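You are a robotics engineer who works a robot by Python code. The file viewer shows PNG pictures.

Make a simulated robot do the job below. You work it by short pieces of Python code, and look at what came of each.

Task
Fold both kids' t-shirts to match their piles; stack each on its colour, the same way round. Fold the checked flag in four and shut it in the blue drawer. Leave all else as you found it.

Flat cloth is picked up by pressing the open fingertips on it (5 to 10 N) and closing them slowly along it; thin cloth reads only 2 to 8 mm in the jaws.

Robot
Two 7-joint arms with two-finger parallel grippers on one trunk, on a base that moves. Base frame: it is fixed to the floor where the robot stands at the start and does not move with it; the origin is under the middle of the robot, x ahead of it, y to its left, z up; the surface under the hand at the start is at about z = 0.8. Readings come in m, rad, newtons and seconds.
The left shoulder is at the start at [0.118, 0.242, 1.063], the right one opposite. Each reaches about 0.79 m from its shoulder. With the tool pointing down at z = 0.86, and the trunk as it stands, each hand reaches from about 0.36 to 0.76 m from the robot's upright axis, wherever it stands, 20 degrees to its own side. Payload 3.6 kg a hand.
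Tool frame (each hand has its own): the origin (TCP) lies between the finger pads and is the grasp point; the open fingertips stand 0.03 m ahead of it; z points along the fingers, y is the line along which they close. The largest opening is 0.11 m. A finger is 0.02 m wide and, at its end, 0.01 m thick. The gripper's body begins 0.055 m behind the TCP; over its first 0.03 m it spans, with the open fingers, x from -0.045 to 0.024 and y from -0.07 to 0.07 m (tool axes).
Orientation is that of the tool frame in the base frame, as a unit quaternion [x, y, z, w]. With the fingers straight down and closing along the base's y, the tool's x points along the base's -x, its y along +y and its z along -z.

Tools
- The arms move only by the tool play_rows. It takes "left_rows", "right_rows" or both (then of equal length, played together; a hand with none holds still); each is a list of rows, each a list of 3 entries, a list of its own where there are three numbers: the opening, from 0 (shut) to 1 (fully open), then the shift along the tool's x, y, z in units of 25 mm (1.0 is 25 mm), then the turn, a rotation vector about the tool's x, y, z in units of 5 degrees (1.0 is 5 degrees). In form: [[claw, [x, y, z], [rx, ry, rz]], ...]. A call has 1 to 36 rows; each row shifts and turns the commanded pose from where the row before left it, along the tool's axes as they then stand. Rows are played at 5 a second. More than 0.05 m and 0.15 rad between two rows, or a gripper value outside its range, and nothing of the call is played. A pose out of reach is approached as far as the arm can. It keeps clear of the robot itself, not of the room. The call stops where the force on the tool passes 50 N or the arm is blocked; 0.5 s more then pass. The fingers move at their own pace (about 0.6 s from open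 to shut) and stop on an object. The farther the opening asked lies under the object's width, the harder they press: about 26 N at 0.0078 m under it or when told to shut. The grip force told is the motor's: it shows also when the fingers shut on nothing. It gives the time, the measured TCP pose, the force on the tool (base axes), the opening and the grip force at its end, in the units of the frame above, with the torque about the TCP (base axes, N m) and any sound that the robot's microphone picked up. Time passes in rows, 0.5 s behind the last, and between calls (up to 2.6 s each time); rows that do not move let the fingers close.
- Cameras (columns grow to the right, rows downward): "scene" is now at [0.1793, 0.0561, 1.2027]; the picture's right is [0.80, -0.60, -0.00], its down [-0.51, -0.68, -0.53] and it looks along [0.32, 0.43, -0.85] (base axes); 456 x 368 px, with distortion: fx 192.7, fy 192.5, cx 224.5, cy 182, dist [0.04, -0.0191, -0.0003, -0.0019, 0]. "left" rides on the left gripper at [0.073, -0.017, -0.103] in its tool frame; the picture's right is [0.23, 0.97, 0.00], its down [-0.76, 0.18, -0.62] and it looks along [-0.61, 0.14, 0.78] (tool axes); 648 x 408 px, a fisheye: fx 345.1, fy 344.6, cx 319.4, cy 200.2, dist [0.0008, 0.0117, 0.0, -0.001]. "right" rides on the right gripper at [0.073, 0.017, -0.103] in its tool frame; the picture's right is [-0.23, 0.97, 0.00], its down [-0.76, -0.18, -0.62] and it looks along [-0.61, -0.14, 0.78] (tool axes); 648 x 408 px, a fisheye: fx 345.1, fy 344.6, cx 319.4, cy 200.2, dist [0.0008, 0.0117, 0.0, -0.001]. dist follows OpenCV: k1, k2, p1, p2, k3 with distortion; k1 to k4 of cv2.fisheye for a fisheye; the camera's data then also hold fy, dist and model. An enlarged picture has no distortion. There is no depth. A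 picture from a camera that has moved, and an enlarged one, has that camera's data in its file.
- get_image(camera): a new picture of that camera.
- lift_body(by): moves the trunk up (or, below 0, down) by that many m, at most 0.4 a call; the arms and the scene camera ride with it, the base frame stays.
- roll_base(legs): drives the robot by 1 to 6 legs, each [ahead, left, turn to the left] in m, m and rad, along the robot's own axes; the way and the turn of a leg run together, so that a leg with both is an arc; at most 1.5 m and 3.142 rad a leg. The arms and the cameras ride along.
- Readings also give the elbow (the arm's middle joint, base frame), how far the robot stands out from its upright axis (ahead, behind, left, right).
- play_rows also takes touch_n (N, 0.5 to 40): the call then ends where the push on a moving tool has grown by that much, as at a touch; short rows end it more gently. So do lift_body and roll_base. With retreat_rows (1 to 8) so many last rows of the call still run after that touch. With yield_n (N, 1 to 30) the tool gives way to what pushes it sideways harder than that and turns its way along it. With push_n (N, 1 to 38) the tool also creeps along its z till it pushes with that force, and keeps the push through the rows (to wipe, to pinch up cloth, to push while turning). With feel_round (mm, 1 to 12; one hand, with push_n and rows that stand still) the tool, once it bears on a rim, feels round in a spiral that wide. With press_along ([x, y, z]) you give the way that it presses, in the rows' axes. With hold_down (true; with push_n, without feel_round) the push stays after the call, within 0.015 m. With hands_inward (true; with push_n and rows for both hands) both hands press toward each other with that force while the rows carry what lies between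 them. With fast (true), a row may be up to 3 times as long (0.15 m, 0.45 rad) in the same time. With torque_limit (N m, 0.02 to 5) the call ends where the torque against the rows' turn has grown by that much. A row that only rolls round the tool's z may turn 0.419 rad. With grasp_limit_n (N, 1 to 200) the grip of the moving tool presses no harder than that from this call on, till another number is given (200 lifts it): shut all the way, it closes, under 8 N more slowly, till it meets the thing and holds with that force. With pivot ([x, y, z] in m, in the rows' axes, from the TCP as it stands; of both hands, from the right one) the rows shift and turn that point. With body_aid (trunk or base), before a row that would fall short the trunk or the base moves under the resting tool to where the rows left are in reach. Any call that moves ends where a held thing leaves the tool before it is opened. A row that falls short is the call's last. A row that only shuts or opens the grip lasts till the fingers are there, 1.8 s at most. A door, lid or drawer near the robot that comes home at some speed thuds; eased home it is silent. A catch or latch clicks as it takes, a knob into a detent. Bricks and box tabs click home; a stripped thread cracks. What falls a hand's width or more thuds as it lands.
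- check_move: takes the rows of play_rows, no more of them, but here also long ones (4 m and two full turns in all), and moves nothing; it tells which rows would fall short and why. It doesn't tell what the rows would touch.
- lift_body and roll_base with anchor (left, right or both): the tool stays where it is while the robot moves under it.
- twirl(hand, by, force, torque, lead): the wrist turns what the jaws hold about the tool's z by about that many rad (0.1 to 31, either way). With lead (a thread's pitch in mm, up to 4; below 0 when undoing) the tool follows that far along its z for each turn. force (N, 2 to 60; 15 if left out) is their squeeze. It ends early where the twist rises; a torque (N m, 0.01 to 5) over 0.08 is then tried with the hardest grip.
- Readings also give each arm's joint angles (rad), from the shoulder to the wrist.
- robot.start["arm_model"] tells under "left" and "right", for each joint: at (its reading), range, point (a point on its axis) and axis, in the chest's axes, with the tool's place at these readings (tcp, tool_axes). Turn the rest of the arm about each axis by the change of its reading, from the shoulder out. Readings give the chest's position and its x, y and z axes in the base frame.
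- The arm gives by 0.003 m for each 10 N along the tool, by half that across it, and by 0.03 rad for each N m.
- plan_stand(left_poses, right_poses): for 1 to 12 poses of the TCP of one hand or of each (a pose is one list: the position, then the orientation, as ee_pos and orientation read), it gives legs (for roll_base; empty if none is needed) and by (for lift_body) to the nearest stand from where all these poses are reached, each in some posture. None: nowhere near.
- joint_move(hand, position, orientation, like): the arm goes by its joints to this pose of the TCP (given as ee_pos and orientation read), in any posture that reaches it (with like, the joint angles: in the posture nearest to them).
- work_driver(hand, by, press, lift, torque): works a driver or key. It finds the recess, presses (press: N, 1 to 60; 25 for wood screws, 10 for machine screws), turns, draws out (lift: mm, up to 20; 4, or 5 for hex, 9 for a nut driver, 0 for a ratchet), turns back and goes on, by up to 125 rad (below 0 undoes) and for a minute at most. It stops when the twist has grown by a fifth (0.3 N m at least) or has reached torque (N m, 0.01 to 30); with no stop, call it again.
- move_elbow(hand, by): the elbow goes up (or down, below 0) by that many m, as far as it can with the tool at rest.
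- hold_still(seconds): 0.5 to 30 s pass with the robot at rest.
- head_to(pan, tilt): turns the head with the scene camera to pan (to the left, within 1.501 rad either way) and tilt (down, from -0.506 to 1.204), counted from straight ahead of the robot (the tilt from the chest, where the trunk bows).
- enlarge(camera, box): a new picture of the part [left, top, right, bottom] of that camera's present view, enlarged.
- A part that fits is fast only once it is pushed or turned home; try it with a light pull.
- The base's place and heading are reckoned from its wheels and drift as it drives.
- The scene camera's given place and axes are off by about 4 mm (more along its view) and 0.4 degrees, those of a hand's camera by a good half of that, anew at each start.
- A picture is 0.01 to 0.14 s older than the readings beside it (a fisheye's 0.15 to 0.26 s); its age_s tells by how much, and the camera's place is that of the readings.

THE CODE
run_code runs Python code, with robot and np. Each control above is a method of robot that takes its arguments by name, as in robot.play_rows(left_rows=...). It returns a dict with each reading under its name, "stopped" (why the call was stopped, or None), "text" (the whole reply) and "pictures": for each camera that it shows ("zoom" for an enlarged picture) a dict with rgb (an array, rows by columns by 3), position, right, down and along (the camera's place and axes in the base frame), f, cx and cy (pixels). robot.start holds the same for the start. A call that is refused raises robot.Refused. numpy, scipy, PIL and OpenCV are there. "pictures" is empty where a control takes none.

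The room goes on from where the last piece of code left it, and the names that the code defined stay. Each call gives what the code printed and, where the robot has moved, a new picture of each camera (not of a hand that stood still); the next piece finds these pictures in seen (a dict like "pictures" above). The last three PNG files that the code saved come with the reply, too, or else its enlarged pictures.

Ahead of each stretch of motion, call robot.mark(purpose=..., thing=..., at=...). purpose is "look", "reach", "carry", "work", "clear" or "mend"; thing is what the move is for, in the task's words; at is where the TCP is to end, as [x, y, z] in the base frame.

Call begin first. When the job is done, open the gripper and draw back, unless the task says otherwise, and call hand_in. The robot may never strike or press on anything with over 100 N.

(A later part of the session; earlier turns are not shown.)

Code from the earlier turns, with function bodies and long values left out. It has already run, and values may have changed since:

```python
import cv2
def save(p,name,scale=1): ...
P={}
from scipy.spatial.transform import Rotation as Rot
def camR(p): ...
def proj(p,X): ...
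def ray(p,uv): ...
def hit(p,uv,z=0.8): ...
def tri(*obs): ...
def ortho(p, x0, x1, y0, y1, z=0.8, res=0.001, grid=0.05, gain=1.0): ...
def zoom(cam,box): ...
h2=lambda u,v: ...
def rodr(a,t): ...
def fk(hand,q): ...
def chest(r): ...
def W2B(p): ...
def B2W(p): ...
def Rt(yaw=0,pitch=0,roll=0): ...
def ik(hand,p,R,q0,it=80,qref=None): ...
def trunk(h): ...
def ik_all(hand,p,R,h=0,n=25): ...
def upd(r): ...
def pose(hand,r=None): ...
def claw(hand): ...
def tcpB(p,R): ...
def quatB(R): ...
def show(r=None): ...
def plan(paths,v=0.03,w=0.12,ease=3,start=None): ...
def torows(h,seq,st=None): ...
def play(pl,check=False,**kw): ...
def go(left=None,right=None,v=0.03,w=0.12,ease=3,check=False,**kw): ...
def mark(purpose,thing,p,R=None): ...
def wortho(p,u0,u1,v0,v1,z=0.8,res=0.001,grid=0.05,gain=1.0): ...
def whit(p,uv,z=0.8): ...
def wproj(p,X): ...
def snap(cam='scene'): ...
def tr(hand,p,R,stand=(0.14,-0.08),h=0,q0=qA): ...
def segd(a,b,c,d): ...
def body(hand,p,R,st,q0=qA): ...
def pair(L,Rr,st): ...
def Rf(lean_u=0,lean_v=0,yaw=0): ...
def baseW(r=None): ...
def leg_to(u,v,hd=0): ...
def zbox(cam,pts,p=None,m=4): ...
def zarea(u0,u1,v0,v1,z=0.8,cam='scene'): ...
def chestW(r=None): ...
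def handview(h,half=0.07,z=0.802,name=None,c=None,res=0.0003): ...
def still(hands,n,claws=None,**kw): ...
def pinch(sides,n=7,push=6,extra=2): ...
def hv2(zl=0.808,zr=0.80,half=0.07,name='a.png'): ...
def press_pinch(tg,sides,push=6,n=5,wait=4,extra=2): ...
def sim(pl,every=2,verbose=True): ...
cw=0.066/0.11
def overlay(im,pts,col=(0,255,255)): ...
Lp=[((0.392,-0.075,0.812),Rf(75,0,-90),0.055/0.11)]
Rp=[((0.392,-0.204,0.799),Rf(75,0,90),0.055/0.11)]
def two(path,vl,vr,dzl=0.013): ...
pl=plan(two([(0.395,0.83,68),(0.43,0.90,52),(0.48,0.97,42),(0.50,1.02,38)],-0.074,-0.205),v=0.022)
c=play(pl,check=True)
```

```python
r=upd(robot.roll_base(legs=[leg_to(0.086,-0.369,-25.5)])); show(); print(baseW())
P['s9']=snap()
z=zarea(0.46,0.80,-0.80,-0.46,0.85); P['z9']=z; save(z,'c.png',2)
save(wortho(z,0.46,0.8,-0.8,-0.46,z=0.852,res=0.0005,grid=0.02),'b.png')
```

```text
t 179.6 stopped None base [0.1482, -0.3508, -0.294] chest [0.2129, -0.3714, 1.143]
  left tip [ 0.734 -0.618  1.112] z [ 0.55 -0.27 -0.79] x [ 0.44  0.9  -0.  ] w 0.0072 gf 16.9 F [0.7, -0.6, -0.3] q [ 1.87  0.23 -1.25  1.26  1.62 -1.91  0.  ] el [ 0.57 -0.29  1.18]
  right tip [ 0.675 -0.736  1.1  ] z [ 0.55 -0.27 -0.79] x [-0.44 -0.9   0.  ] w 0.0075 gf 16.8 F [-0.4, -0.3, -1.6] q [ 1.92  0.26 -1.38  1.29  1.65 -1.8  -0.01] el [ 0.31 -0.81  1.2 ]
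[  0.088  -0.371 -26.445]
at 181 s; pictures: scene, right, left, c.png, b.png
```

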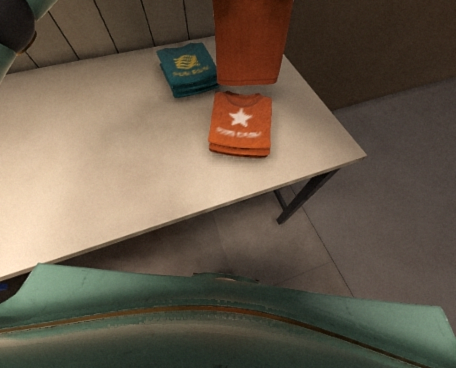

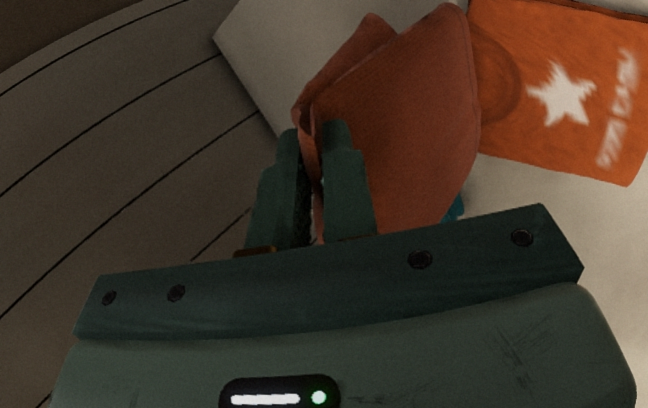

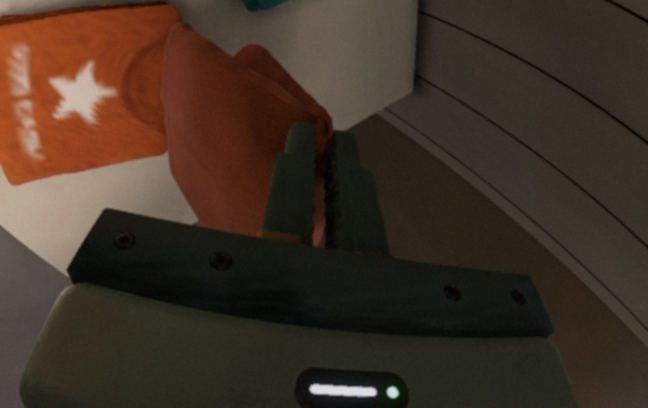

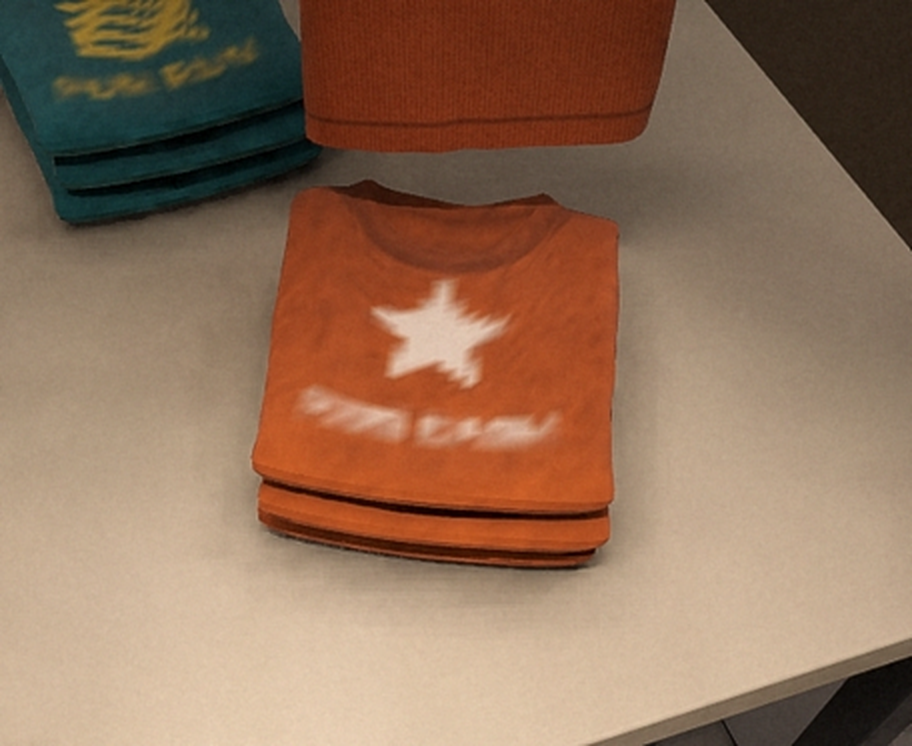

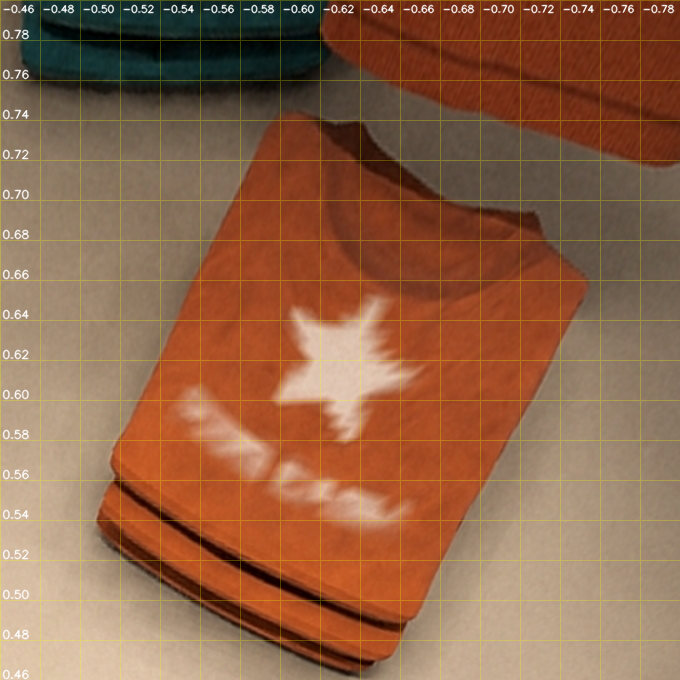

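```python
def frame(O,hd):
    Z=Rot.from_euler('z',hd,degrees=True).as_matrix(); O=np.array([O[0],O[1],0.])
    return (lambda s,t,z: O+Z@np.array([s,t,z])),(lambda *a: Z@Rf(*a))
FP,FR=frame((0.525,-0.589),-26.5)
def twoF(path,half,dzl=0.007,dzr=-0.006):
    return {'left':[(FP(s,half,z+dzl),FR(t,0,-90)) for s,z,t in path],'right':[(FP(s,-half,z+dzr),FR(t,0,90)) for s,z,t in path]}
pl=plan(twoF([(0.235,1.075,38),(0.24,1.02,40),(0.195,1.0,45),(0.13,0.955,54),(0.072,0.908,63),(0.03,0.872,69)],0.0655),v=0.016); sim(pl); c=play(pl,check=True)
if 'every row' in c['text']:
    r=play(pl); show()
    z=zarea(0.46,0.80,-0.80,-0.46,0.85); save(z,'c.png',2)
    save(wortho(z,0.46,0.8,-0.8,-0.46,z=0.865,res=0.0005,grid=0.02),'b.png')
```

```text
{'e': 0.0, 'cl': 0.031, 'mg': 0.372, 'reach': 0.543} {'left': array([ 1.24,  0.45, -1.72,  2.14,  0.5 , -2.11,  0.83]), 'right': array([ 1.31,  0.43, -1.84,  2.11,  0.54, -2.12,  0.95])} low elbows {'left': array([ 0.55, -0.21,  0.99]), 'right': array([ 0.25, -0.84,  1.  ])}
check 26 rows: every row is in reach
t 186.3 stopped None base [0.1481, -0.3507, -0.294] chest [0.2124, -0.3707, 1.1431]
  left tip [ 0.581 -0.543  0.879] z [ 0.84 -0.42 -0.36] x [0.45 0.89 0.  ] w 0.0069 gf 16.4 F [1.4, -0.7, 0.5] q [ 1.23  0.46 -1.72  2.14  0.49 -2.11  0.82] el [ 0.55 -0.2   0.99]
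  right tip [ 0.523 -0.66   0.868] z [ 0.84 -0.42 -0.35] x [-0.44 -0.9  -0.  ] w 0.0072 gf 16.2 F [-0.4, -0.7, 3.0] q [ 1.3   0.43 -1.82  2.12  0.52 -2.12  0.94] el [ 0.24 -0.84  1.  ]
  >> ["left joints allow a turn about the tool's z of: [4.712, -3.665]", "right joints allow a turn about the tool's z of: [3.665, -4.712]"]
at 186 s; pictures: scene, right, left, c.png, b.png
```

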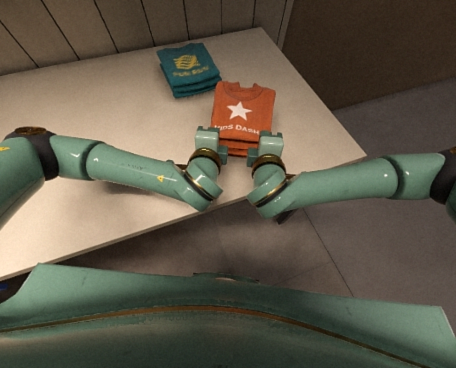

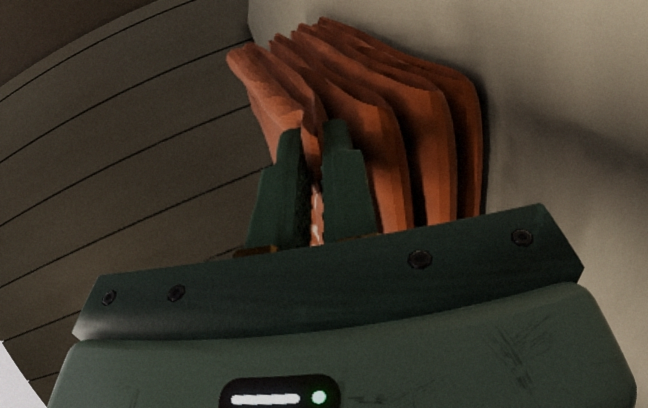

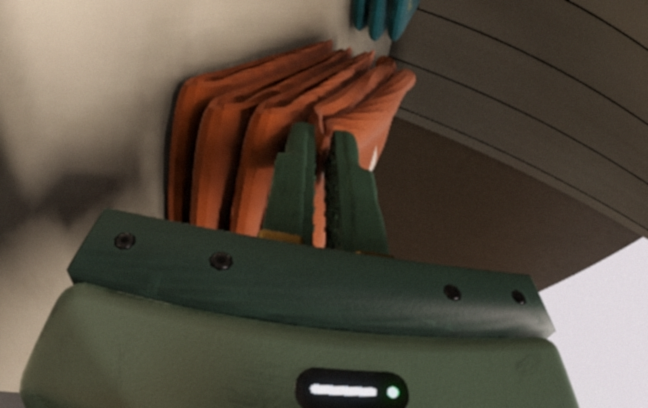

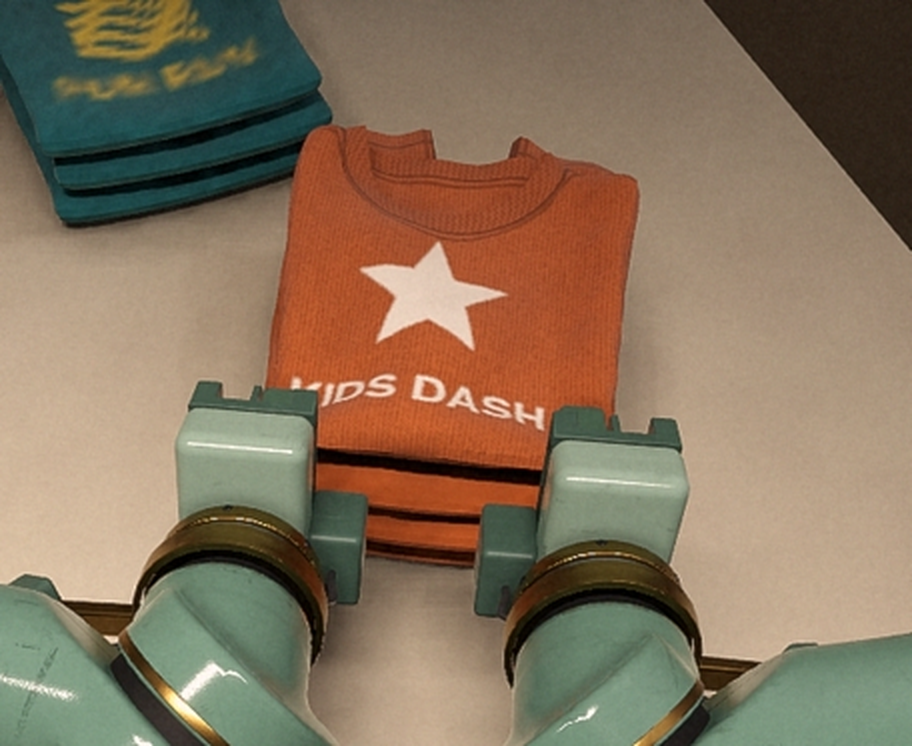

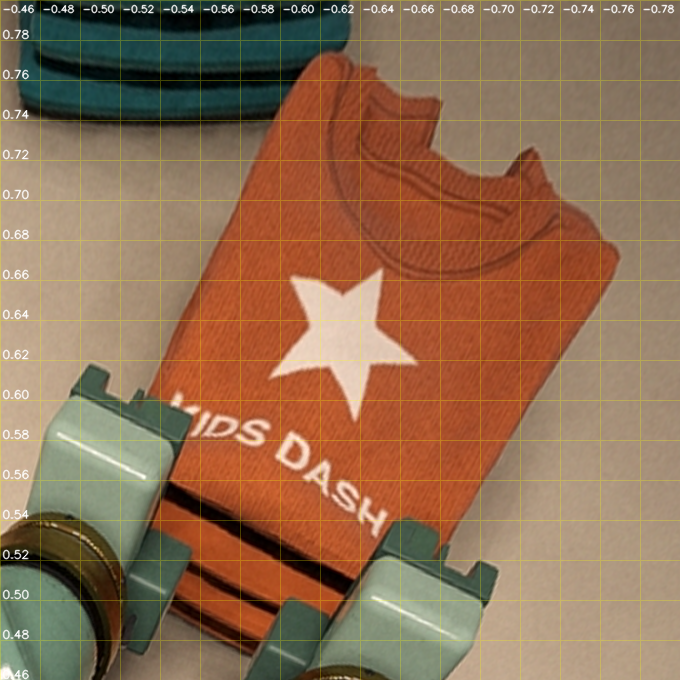

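```python
mark('clear','orange t-shirt',FP(-0.03,-0.12,0.94),FR(45,0,90))
cw=0.022/0.11
pL,RL=pose('left'); pR,RR=pose('right'); d_=FP(1,0,0)-FP(0,0,0)
pl={'left':[(pL+[0,0,0.002]-0.003*d_,RL,0),(pL+[0,0,0.005]-0.003*d_,RL,0.014/0.11),(pL+[0,0,0.008]-0.003*d_,RL,cw),(pL+[0,0,0.008]-0.003*d_,RL,cw)],
    'right':[(pR+[0,0,0.003]-0.003*d_,RR,0),(pR+[0,0,0.006]-0.003*d_,RR,0.014/0.11),(pR+[0,0,0.009]-0.003*d_,RR,cw),(pR+[0,0,0.009]-0.003*d_,RR,cw)]}
Lp=[(FP(0.0,0.0655,0.889),FR(66,0,-90)),(FP(-0.022,0.07,0.893),FR(60,0,-90)),(FP(-0.02,0.14,0.96),FR(35,0,-90))]
Rp=[(FP(0.0,-0.0655,0.879),FR(66,0,90)),(FP(-0.022,-0.07,0.883),FR(60,0,90)),(FP(-0.02,-0.14,0.95),FR(35,0,90))]
p2=plan({'left':Lp,'right':Rp},v=0.014,ease=1,start={h:pl[h][-1] for h in pl})
for h in pl: pl[h]+=p2[h]
sim(pl); c=play(pl,check=True)
if 'every row' in c['text']:
    r=play(pl); show()
    z=zarea(0.46,0.80,-0.80,-0.46,0.86); save(z,'c.png',2); P['z10']=z
    save(np.hstack([wortho(P['z9'],0.46,0.8,-0.8,-0.46,z=0.856,res=0.0006,grid=0.02),wortho(z,0.46,0.8,-0.8,-0.46,z=0.88,res=0.0006,grid=0.02)]),'b.png')
```

```text
{'e': 0.0, 'cl': 0.03, 'mg': 0.072, 'reach': 0.343} {'left': array([ 1.23,  0.61, -1.01,  2.39,  1.8 , -2.59,  0.81]), 'right': array([ 1.33,  0.67, -1.16,  2.39,  1.68, -2.38,  0.75])} low elbows {'left': array([ 0.53, -0.19,  0.96]), 'right': array([ 0.22, -0.84,  0.98])}
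check 16 rows: every row is in reach
t 189.9 stopped None base [0.1481, -0.3507, -0.294] chest [0.2128, -0.3707, 1.1421]
  left tip [ 0.57  -0.455  0.96 ] z [ 0.51 -0.26 -0.82] x [ 0.44  0.9  -0.01] w 0.0216 gf 0.0 F [0.6, 0.0, -0.2] q [ 1.35  0.66 -1.13  2.39  1.75 -2.43  0.79] el [ 0.57 -0.15  1.04]
  right tip [ 0.445 -0.705  0.949] z [ 0.5  -0.25 -0.83] x [-0.45 -0.89  0.  ] w 0.0216 gf 0.0 F [-0.5, -0.5, -0.6] q [ 1.35  0.68 -1.18  2.38  1.7  -2.37  0.75] el [ 0.2  -0.89  1.04]
  >> ["left joints allow a turn about the tool's z of: [3.84, -2.269]", "right joints allow a turn about the tool's z of: [2.269, -3.84]"]
at 190 s; pictures: scene, right, left, c.png, b.png
```

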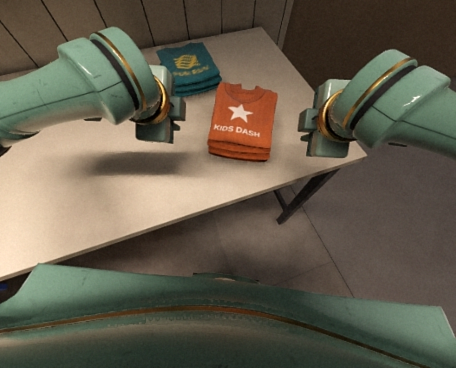

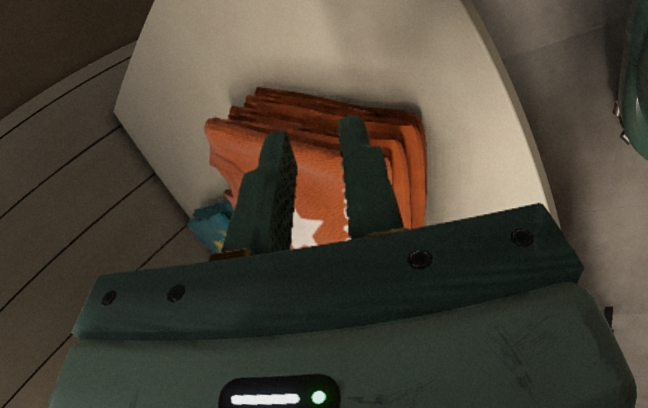

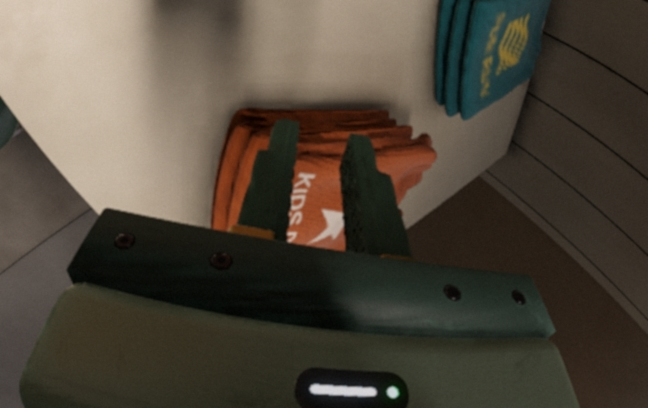

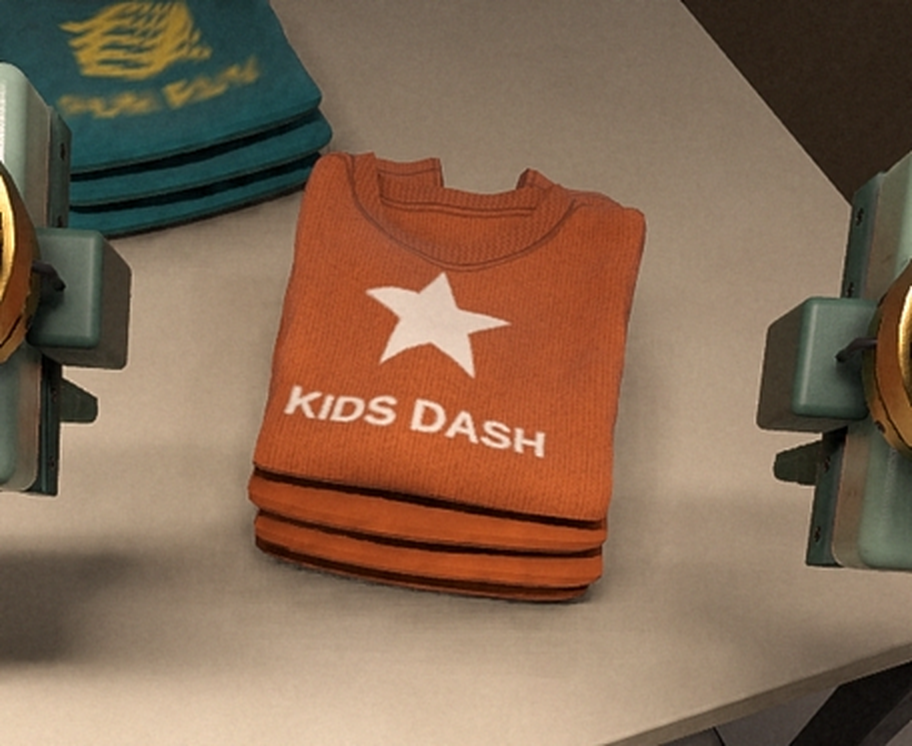

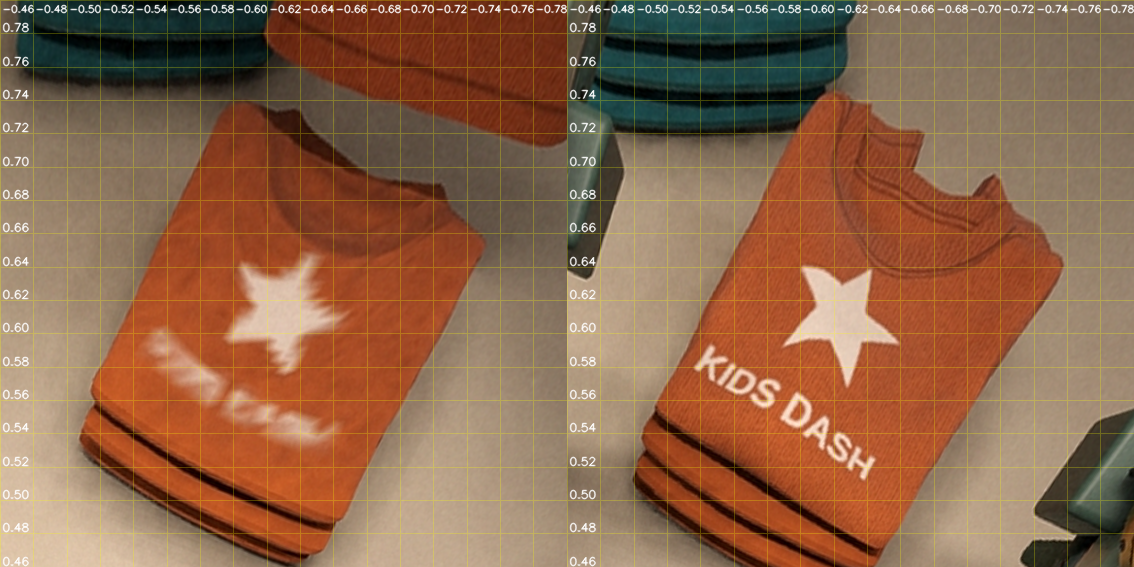

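```python
mark('reach','teal t-shirt',(0.56,0.39,0.86))
r=upd(robot.lift_body(by=0.10)); show()
r=upd(robot.roll_base(legs=[leg_to(0.07,0.20,0)])); show(); print(baseW())
P['s11']=snap(); P['l11']=snap('left'); P['r11']=snap('right')
```

```text
t 191.6 stopped None base [0.1481, -0.3507, -0.294] chest [0.1832, -0.3619, 1.2421]
  left tip [ 0.57  -0.455  1.058] z [ 0.51 -0.25 -0.82] x [ 0.44  0.9  -0.  ] w 0.0216 gf 0.0 F [0.6, -0.2, 0.2] q [ 1.58  0.72 -1.48  2.28  1.58 -1.98  0.6 ] el [ 0.55 -0.13  1.22]
  right tip [ 0.446 -0.706  1.048] z [ 0.51 -0.25 -0.82] x [-0.45 -0.9  -0.  ] w 0.0216 gf 0.0 F [-0.5, -0.9, -0.8] q [ 1.55  0.73 -1.48  2.27  1.55 -1.97  0.58] el [ 0.17 -0.89  1.21]
t 196.0 stopped None base [0.0333, 0.2017, 0.183] chest [0.0719, 0.2082, 1.242]
  left tip [0.537 0.338 1.06 ] z [ 0.58  0.01 -0.82] x [-0.02  1.   -0.  ] w 0.0216 gf 0.0 F [0.8, 0.2, -0.1] q [ 1.58  0.72 -1.48  2.28  1.58 -1.98  0.6 ] el [0.37 0.62 1.22]
  right tip [0.541 0.058 1.049] z [ 0.57  0.01 -0.82] x [ 0.01 -1.   -0.  ] w 0.0216 gf 0.1 F [-0.1, -0.5, -0.7] q [ 1.55  0.73 -1.47  2.27  1.55 -1.97  0.58] el [ 0.38 -0.23  1.21]
[0.066 0.193 0.885]
at 196 s; pictures: scene, right, left
```

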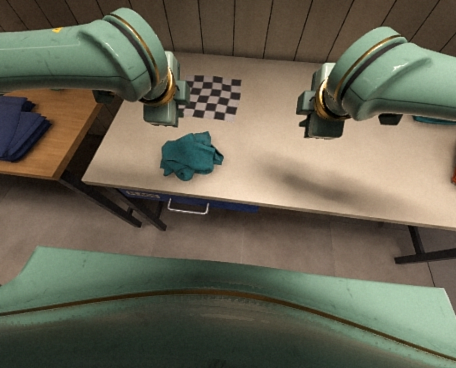

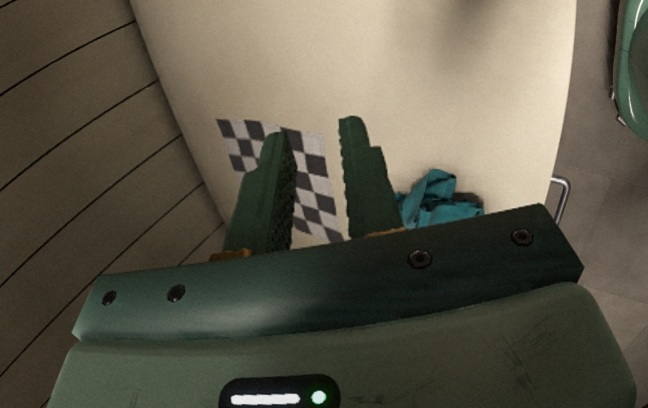

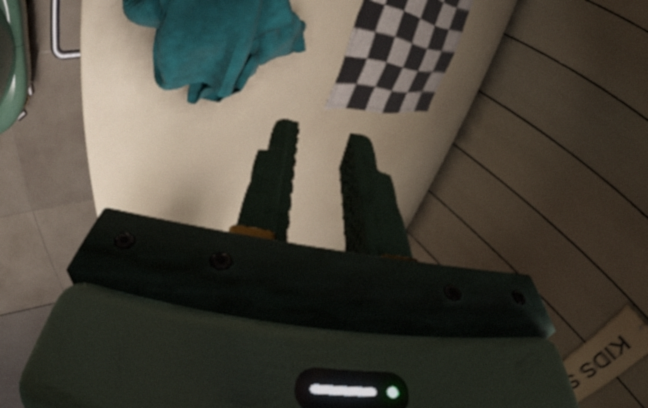

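```python
def bright(p,g=0.6):
    a=(p['rgb'] if isinstance(p,dict) else p).astype(float)/255; return (np.clip(a**g,0,1)*255).astype(np.uint8)
P['h_s']=zoom('scene',[155,125,231,187]); save(bright(P['h_s'],0.7),'a.png',2)
P['h_l']=zoom('left',[110,0,320,130]); save(bright(P['h_l']),'b.png',1.6)
P['h_r']=zoom('right',[385,155,495,235]); save(bright(P['h_r']),'c.png',1.5)
```

```text
at 196 s; pictures: a.png, b.png, c.png
```

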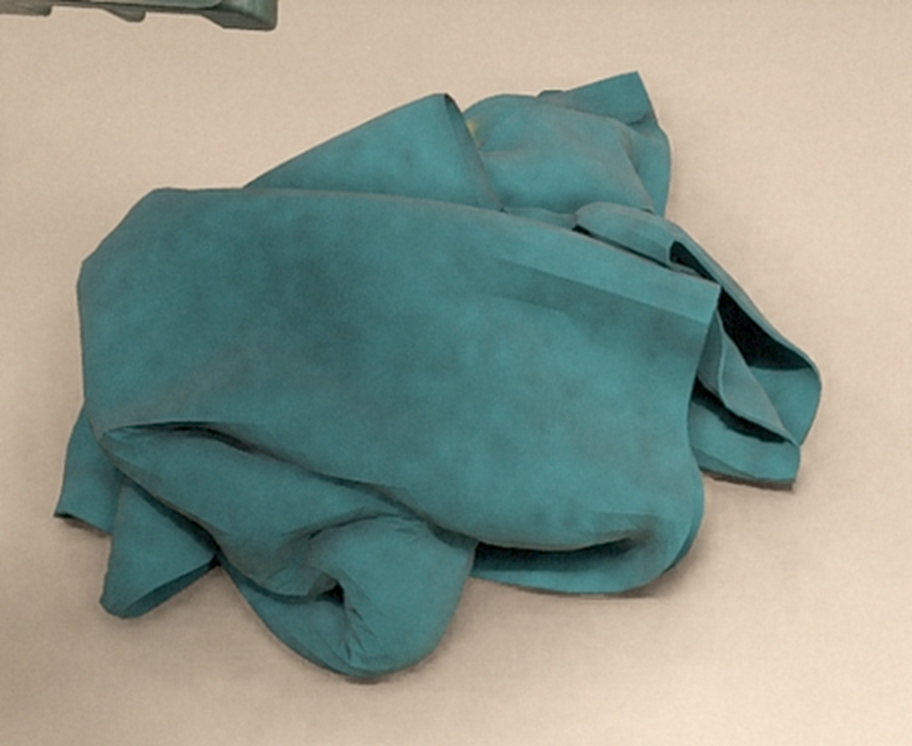

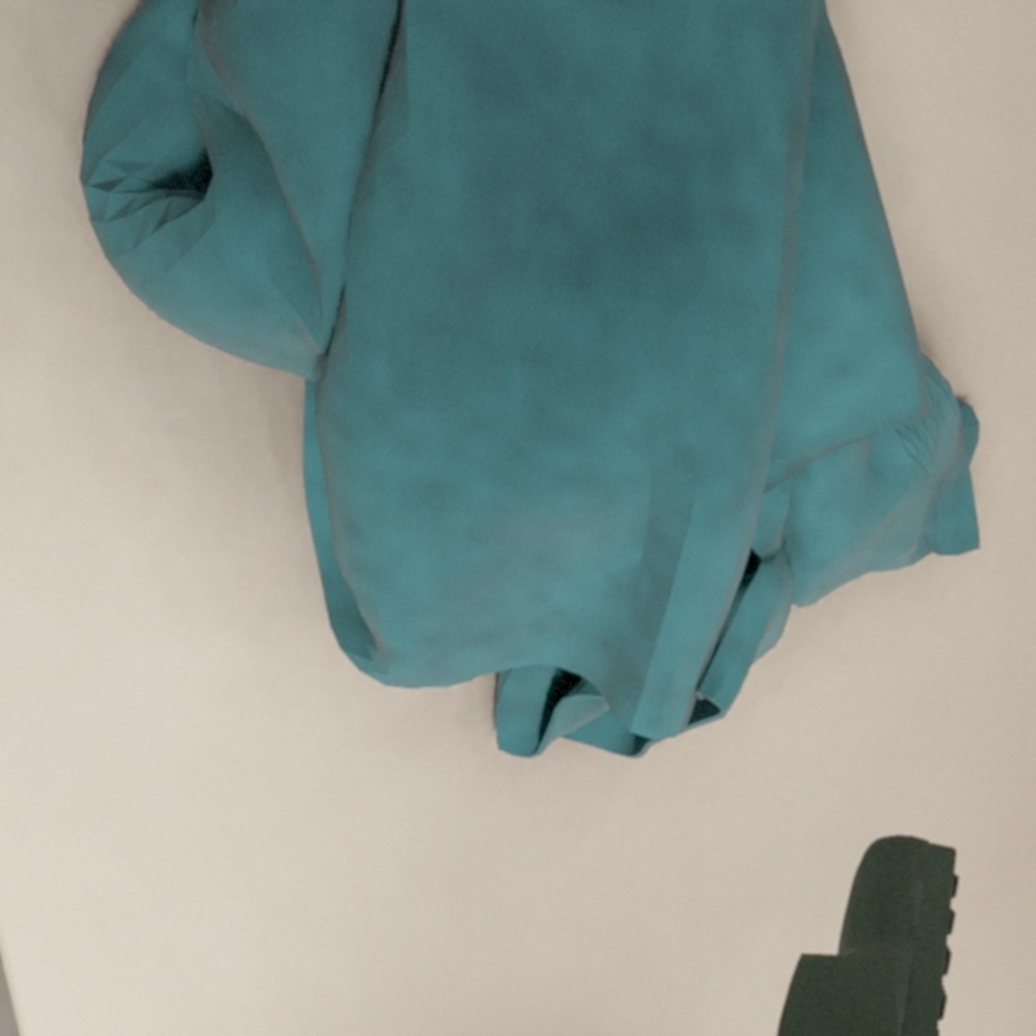

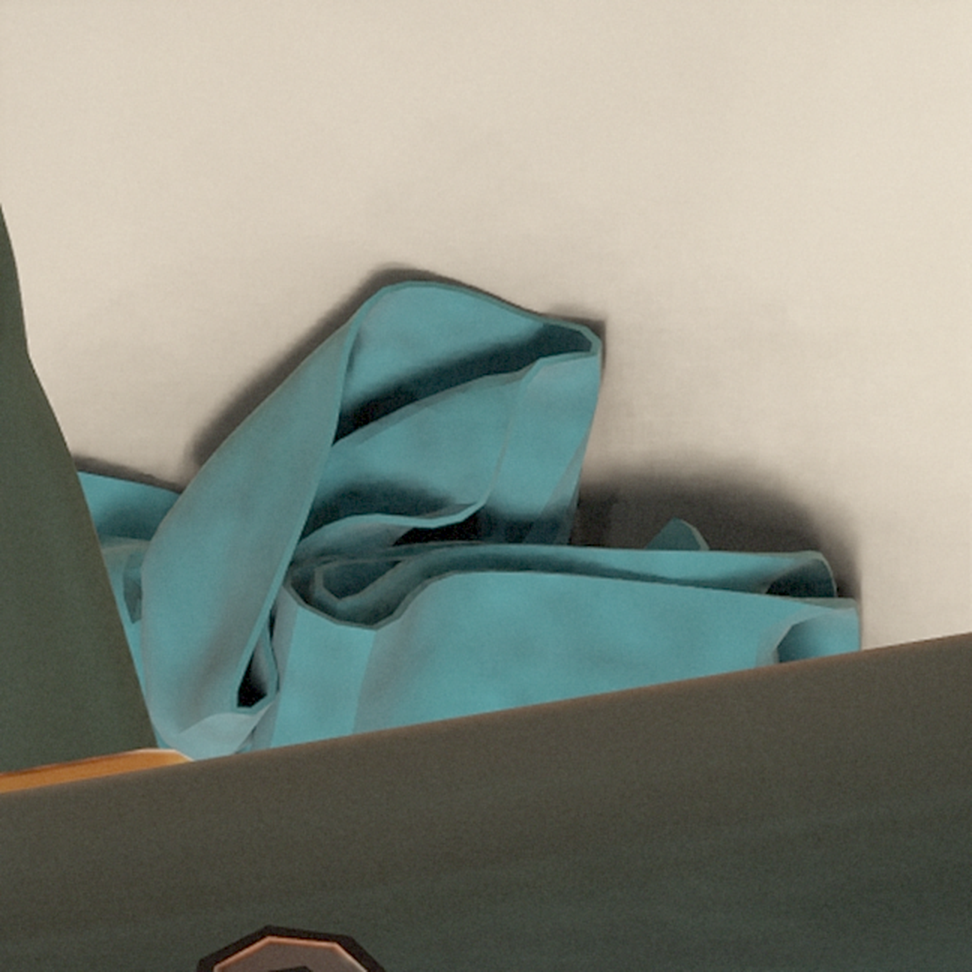

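```python
def wtri(*obs):
    X,e=tri(*obs); return B2W(X).round(4),e
sc=lambda u,v,k:((u+0.5)/k-0.5,(v+0.5)/k-0.5)
print('corner',wtri((P['h_s'],sc(797,478,2)),(P['h_r'],sc(599,345,1.5)),(P['h_l'],sc(505,750,1.6))))
print('bulge',wtri((P['h_s'],sc(820,385,2)),(P['h_r'],sc(410,283,1.5)),(P['h_l'],sc(640,755,1.6))))
print('top fold',wtri((P['h_s'],sc(718,285,2)),(P['h_r'],sc(295,600,1.5)),(P['h_l'],sc(672,737,1.6))))
print('inner peak',wtri((P['h_s'],sc(722,400,2)),(P['h_r'],sc(485,503,1.5)),(P['h_l'],sc(608,706,1.6))))
save(bright(wortho(P['h_s'],0.42,0.72,0.22,0.55,z=0.81,res=0.0004,grid=0.02),0.75),'a.png')
```

```text
corner (array([0.548, 0.248, 0.81 ]), [array([  5.3, -10.4]), array([-12.3,  -0.7]), array([-21.7,  -9.1])])
bulge (array([0.582, 0.245, 0.808]), [array([  5. , -10.6]), array([-30.1,   3. ]), array([-29.7,  -9.4])])
top fold (array([0.577, 0.272, 0.856]), [array([ 6.5, -7.8]), array([-6.4,  3.9]), array([-14.9,  -9.7])])
inner peak (array([0.563, 0.27 , 0.828]), [array([  7.1, -14.1]), array([-27.9,   1.7]), array([-36.1, -13.5])])
at 196 s; pictures: a.png
```

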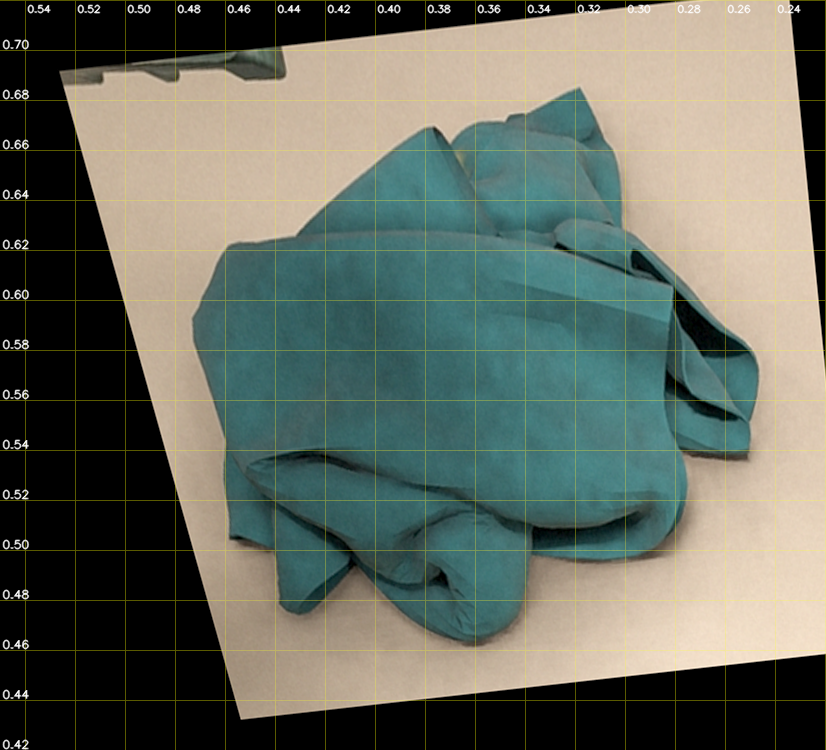

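```python
mark('reach','teal t-shirt, hem corner',(0.554,0.258,0.80),Rf(0,12,90))
Lp=[((0.52,0.44,1.07),Rf(30,0,-90),0.4),((0.50,0.50,1.07),Rf(25,0,-90))]
Rp=[((0.55,0.19,0.93),Rf(8,8,90),0.04/0.11),((0.554,0.250,0.845),Rf(0,12,90))]
pl=plan({'left':Lp,'right':Rp},v=0.035); sim(pl); c=play(pl,check=True)
if 'every row' in c['text']:
    r=play(pl); show()
    save(bright(zoom('right',[200,20,440,240])),'a.png',1.3)
    save(bright(handview('right',0.07,z=0.798),0.9),'b.png')
```

```text
{'e': 0.0, 'cl': 0.174, 'mg': 0.175, 'reach': 0.527} {'left': array([ 1.54,  1.29, -1.31,  2.32,  1.81, -1.76, -0.01]), 'right': array([ 1.18,  0.08, -1.42,  1.21,  1.63, -1.56, -0.01])} low elbows {'left': array([0.37, 0.63, 1.22]), 'right': array([ 0.41, -0.04,  1.1 ])}
check 12 rows: every row is in reach
t 199.0 stopped None base [0.0333, 0.2017, 0.183] chest [0.0718, 0.208, 1.242]
  left tip [0.5   0.5   1.071] z [ 0.42 -0.   -0.91] x [ 0.  1. -0.] w 0.0438 gf 0.0 F [0.9, 0.0, 0.1] q [ 1.54  1.29 -1.31  2.32  1.81 -1.76 -0.01] el [0.23 0.73 1.23]
  right tip [0.554 0.251 0.846] z [-0.    0.21 -0.98] x [ 0.   -0.98 -0.21] w 0.0396 gf 0.0 F [0.3, -1.0, 0.1] q [ 1.19  0.08 -1.42  1.21  1.63 -1.55 -0.01] el [ 0.41 -0.04  1.1 ]
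  >> ["left joints allow a turn about the tool's z of: [2.967, -2.967]", "right joints allow a turn about the tool's z of: [2.967, -2.967]"]
at 199 s; pictures: scene, right, left, a.png, b.png
```

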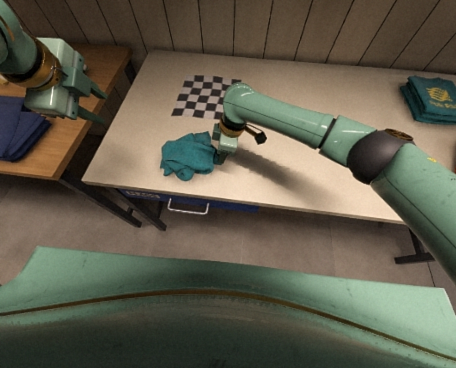

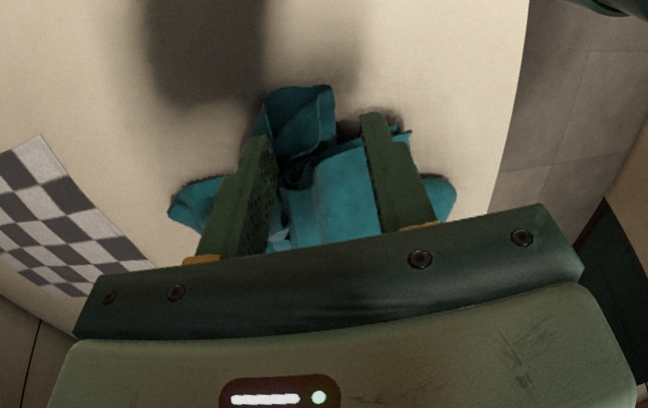

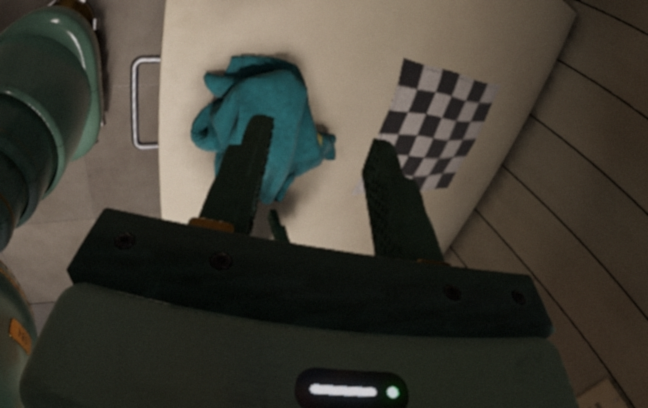

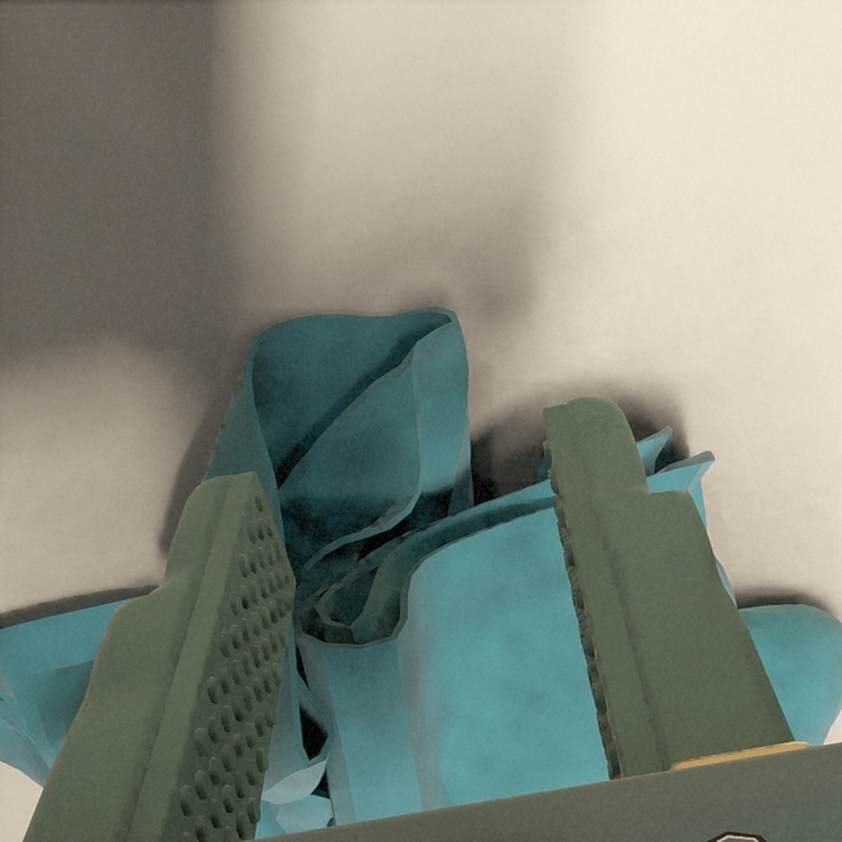

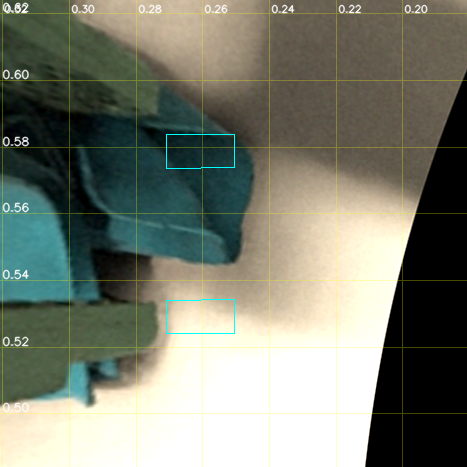

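```python
mark('reach','teal t-shirt, protruding corner',(0.558,0.262,0.80),Rf(0,12,90))
r=go(right=[((0.558,0.259,0.809),Rf(0,12,90))],v=0.012,ease=1)
r=press_pinch({'right':((0.558,0.259,0.808),Rf(0,12,90))},{'right':0},n=7,wait=6,push=6); show()
save(bright(zoom('right',[200,20,440,240])),'a.png',1.3)
```

```text
t 210.1 stopped None base [0.0333, 0.2017, 0.183] chest [0.0715, 0.208, 1.242]
  left tip [0.5   0.5   1.071] z [ 0.42 -0.   -0.91] x [ 0.  1. -0.] w 0.0438 gf 0.0 F [0.7, 0.1, -0.2] q [ 1.54  1.29 -1.31  2.32  1.81 -1.76 -0.01] el [0.23 0.73 1.23]
  right tip [0.559 0.262 0.797] z [ 0.    0.21 -0.98] x [-0.   -0.98 -0.21] w 0.0039 gf 6.7 F [0.8, 0.1, 5.8] q [ 1.11 -0.01 -1.42  1.01  1.54 -1.44 -0.15] el [ 0.39 -0.01  1.08]
  >> ["right joints allow a turn about the tool's z of: [3.142, -2.793]"]
at 210 s; pictures: scene, right, a.png
```

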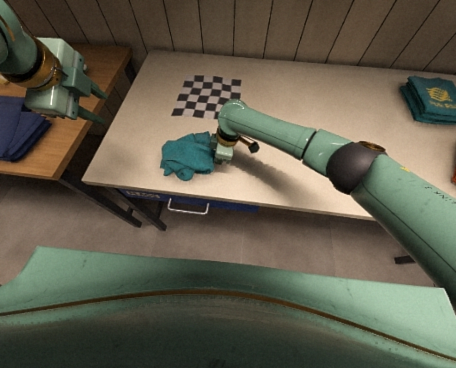

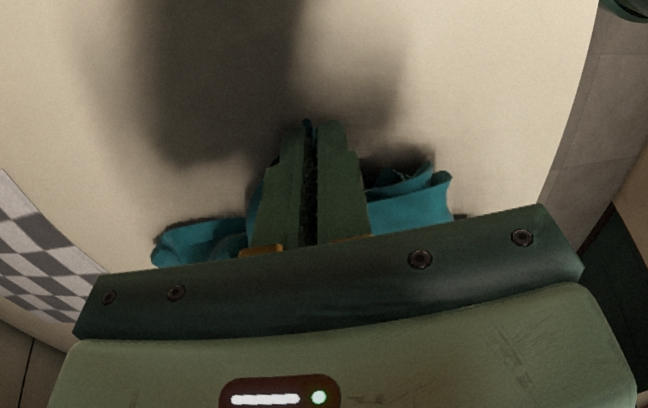

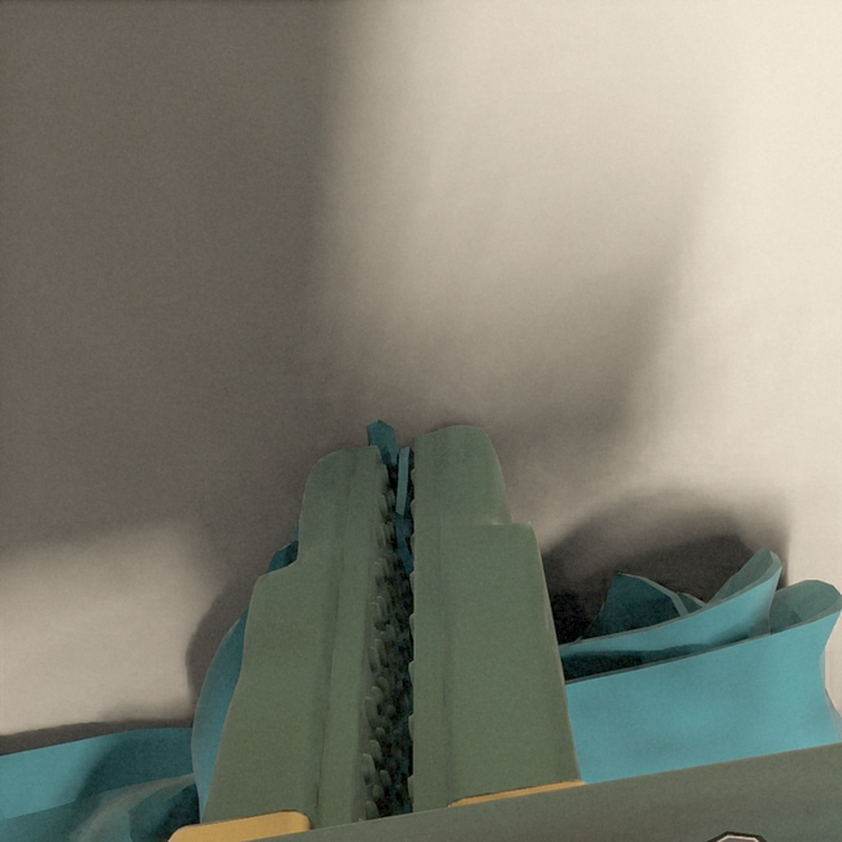

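```python
mark('work','teal t-shirt, shake out the heap',(0.58,0.17,1.41),Rf(15,65,90))
Rp=[((0.56,0.262,0.90),Rf(0,15,90)),((0.565,0.25,1.10),Rf(5,35,90)),((0.575,0.21,1.28),Rf(12,55,90)),((0.58,0.17,1.41),Rf(15,65,90))]
pl=plan({'right':Rp},v=0.03); sim(pl); c=play(pl,check=True)
if 'every row' in c['text']:
    r=play(pl); show()
    r=upd(robot.head_to(pan=0.0,tilt=0.6))
    P['s12']=snap()
    z=zbox('scene',[(0.58,0.35,1.43),(0.58,0.0,1.43),(0.58,0.35,0.8),(0.58,0.0,0.8)]); P['z12']=z; save(bright(z,0.7),'a.png',2)
```

```text
{'e': 0.0, 'cl': 0.219, 'mg': 0.197, 'reach': 0.552} {'left': array([ 1.54,  1.29, -1.31,  2.32,  1.81, -1.76, -0.01]), 'right': array([ 1.73,  0.49, -0.73,  1.53,  2.24, -1.55,  0.21])} low elbows {'left': array([0.23, 0.73, 1.23]), 'right': array([ 0.39, -0.01,  1.08])}
check 25 rows: every row is in reach
t 215.6 stopped None base [0.0333, 0.2017, 0.183] chest [0.0718, 0.2079, 1.242]
  left tip [0.5   0.499 1.071] z [ 0.42 -0.   -0.91] x [ 0.  1. -0.] w 0.0438 gf 0.0 F [0.5, -0.1, 0.2] q [ 1.54  1.29 -1.31  2.32  1.81 -1.76 -0.01] el [0.23 0.73 1.23]
  right tip [0.58  0.169 1.407] z [ 0.26  0.88 -0.41] x [ 0.   -0.42 -0.91] w 0.0036 gf 6.5 F [0.8, -1.6, 1.5] q [ 1.74  0.51 -0.75  1.55  2.24 -1.52  0.2 ] el [ 0.41 -0.18  1.28]
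  >> ["right joints allow a turn about the tool's z of: [3.316, -3.84]"]
at 217 s; pictures: scene, right, a.png
```

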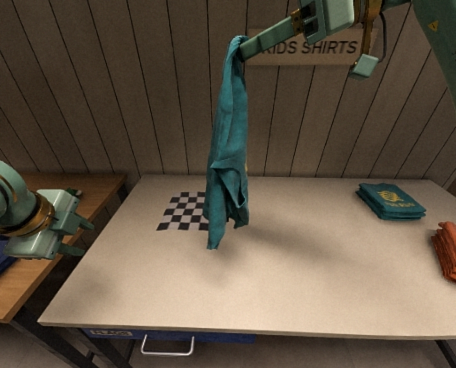

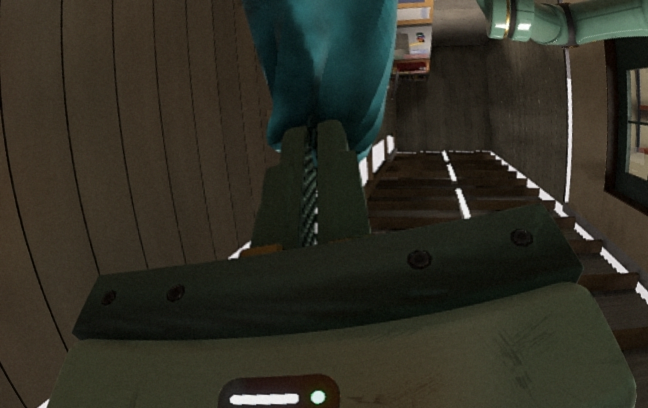

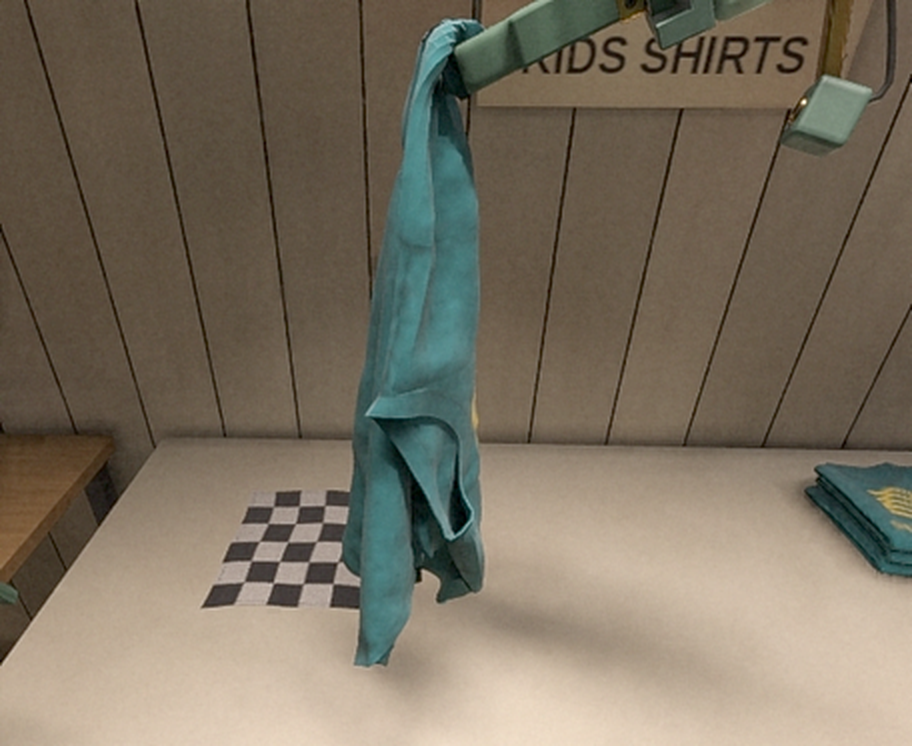

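```python
P['z12a']=zoom('scene',[185,25,285,135]); P['z12b']=zoom('scene',[180,140,275,255])
save(bright(P['z12a'],0.6),'a.png',2.2); save(bright(P['z12b'],0.6),'b.png',2.2)
print(B2W(P['z12b']['position']))
def onplane_u(p,uv,u=0.58):
    v=B2W(ray(p,uv)); o=B2W(p['position']); return o+v*(u-o[0])/v[0]
for n,uv in dict(tip=(372,665),cuffL=(368,413),cuffB=(455,540),right=(445,600),yellow=(476,400),left=(345,565)).items(): print(n,onplane_u(P['z12'],sc(*uv,2)))
```

```text
[0.216 0.194 1.415]
tip [0.58  0.235 0.918]
cuffL [0.58  0.228 1.204]
cuffB [0.58  0.161 1.084]
right [0.58  0.166 1.012]
yellow [0.58  0.152 1.215]
left [0.58  0.254 1.054]
at 217 s; pictures: a.png, b.png
```

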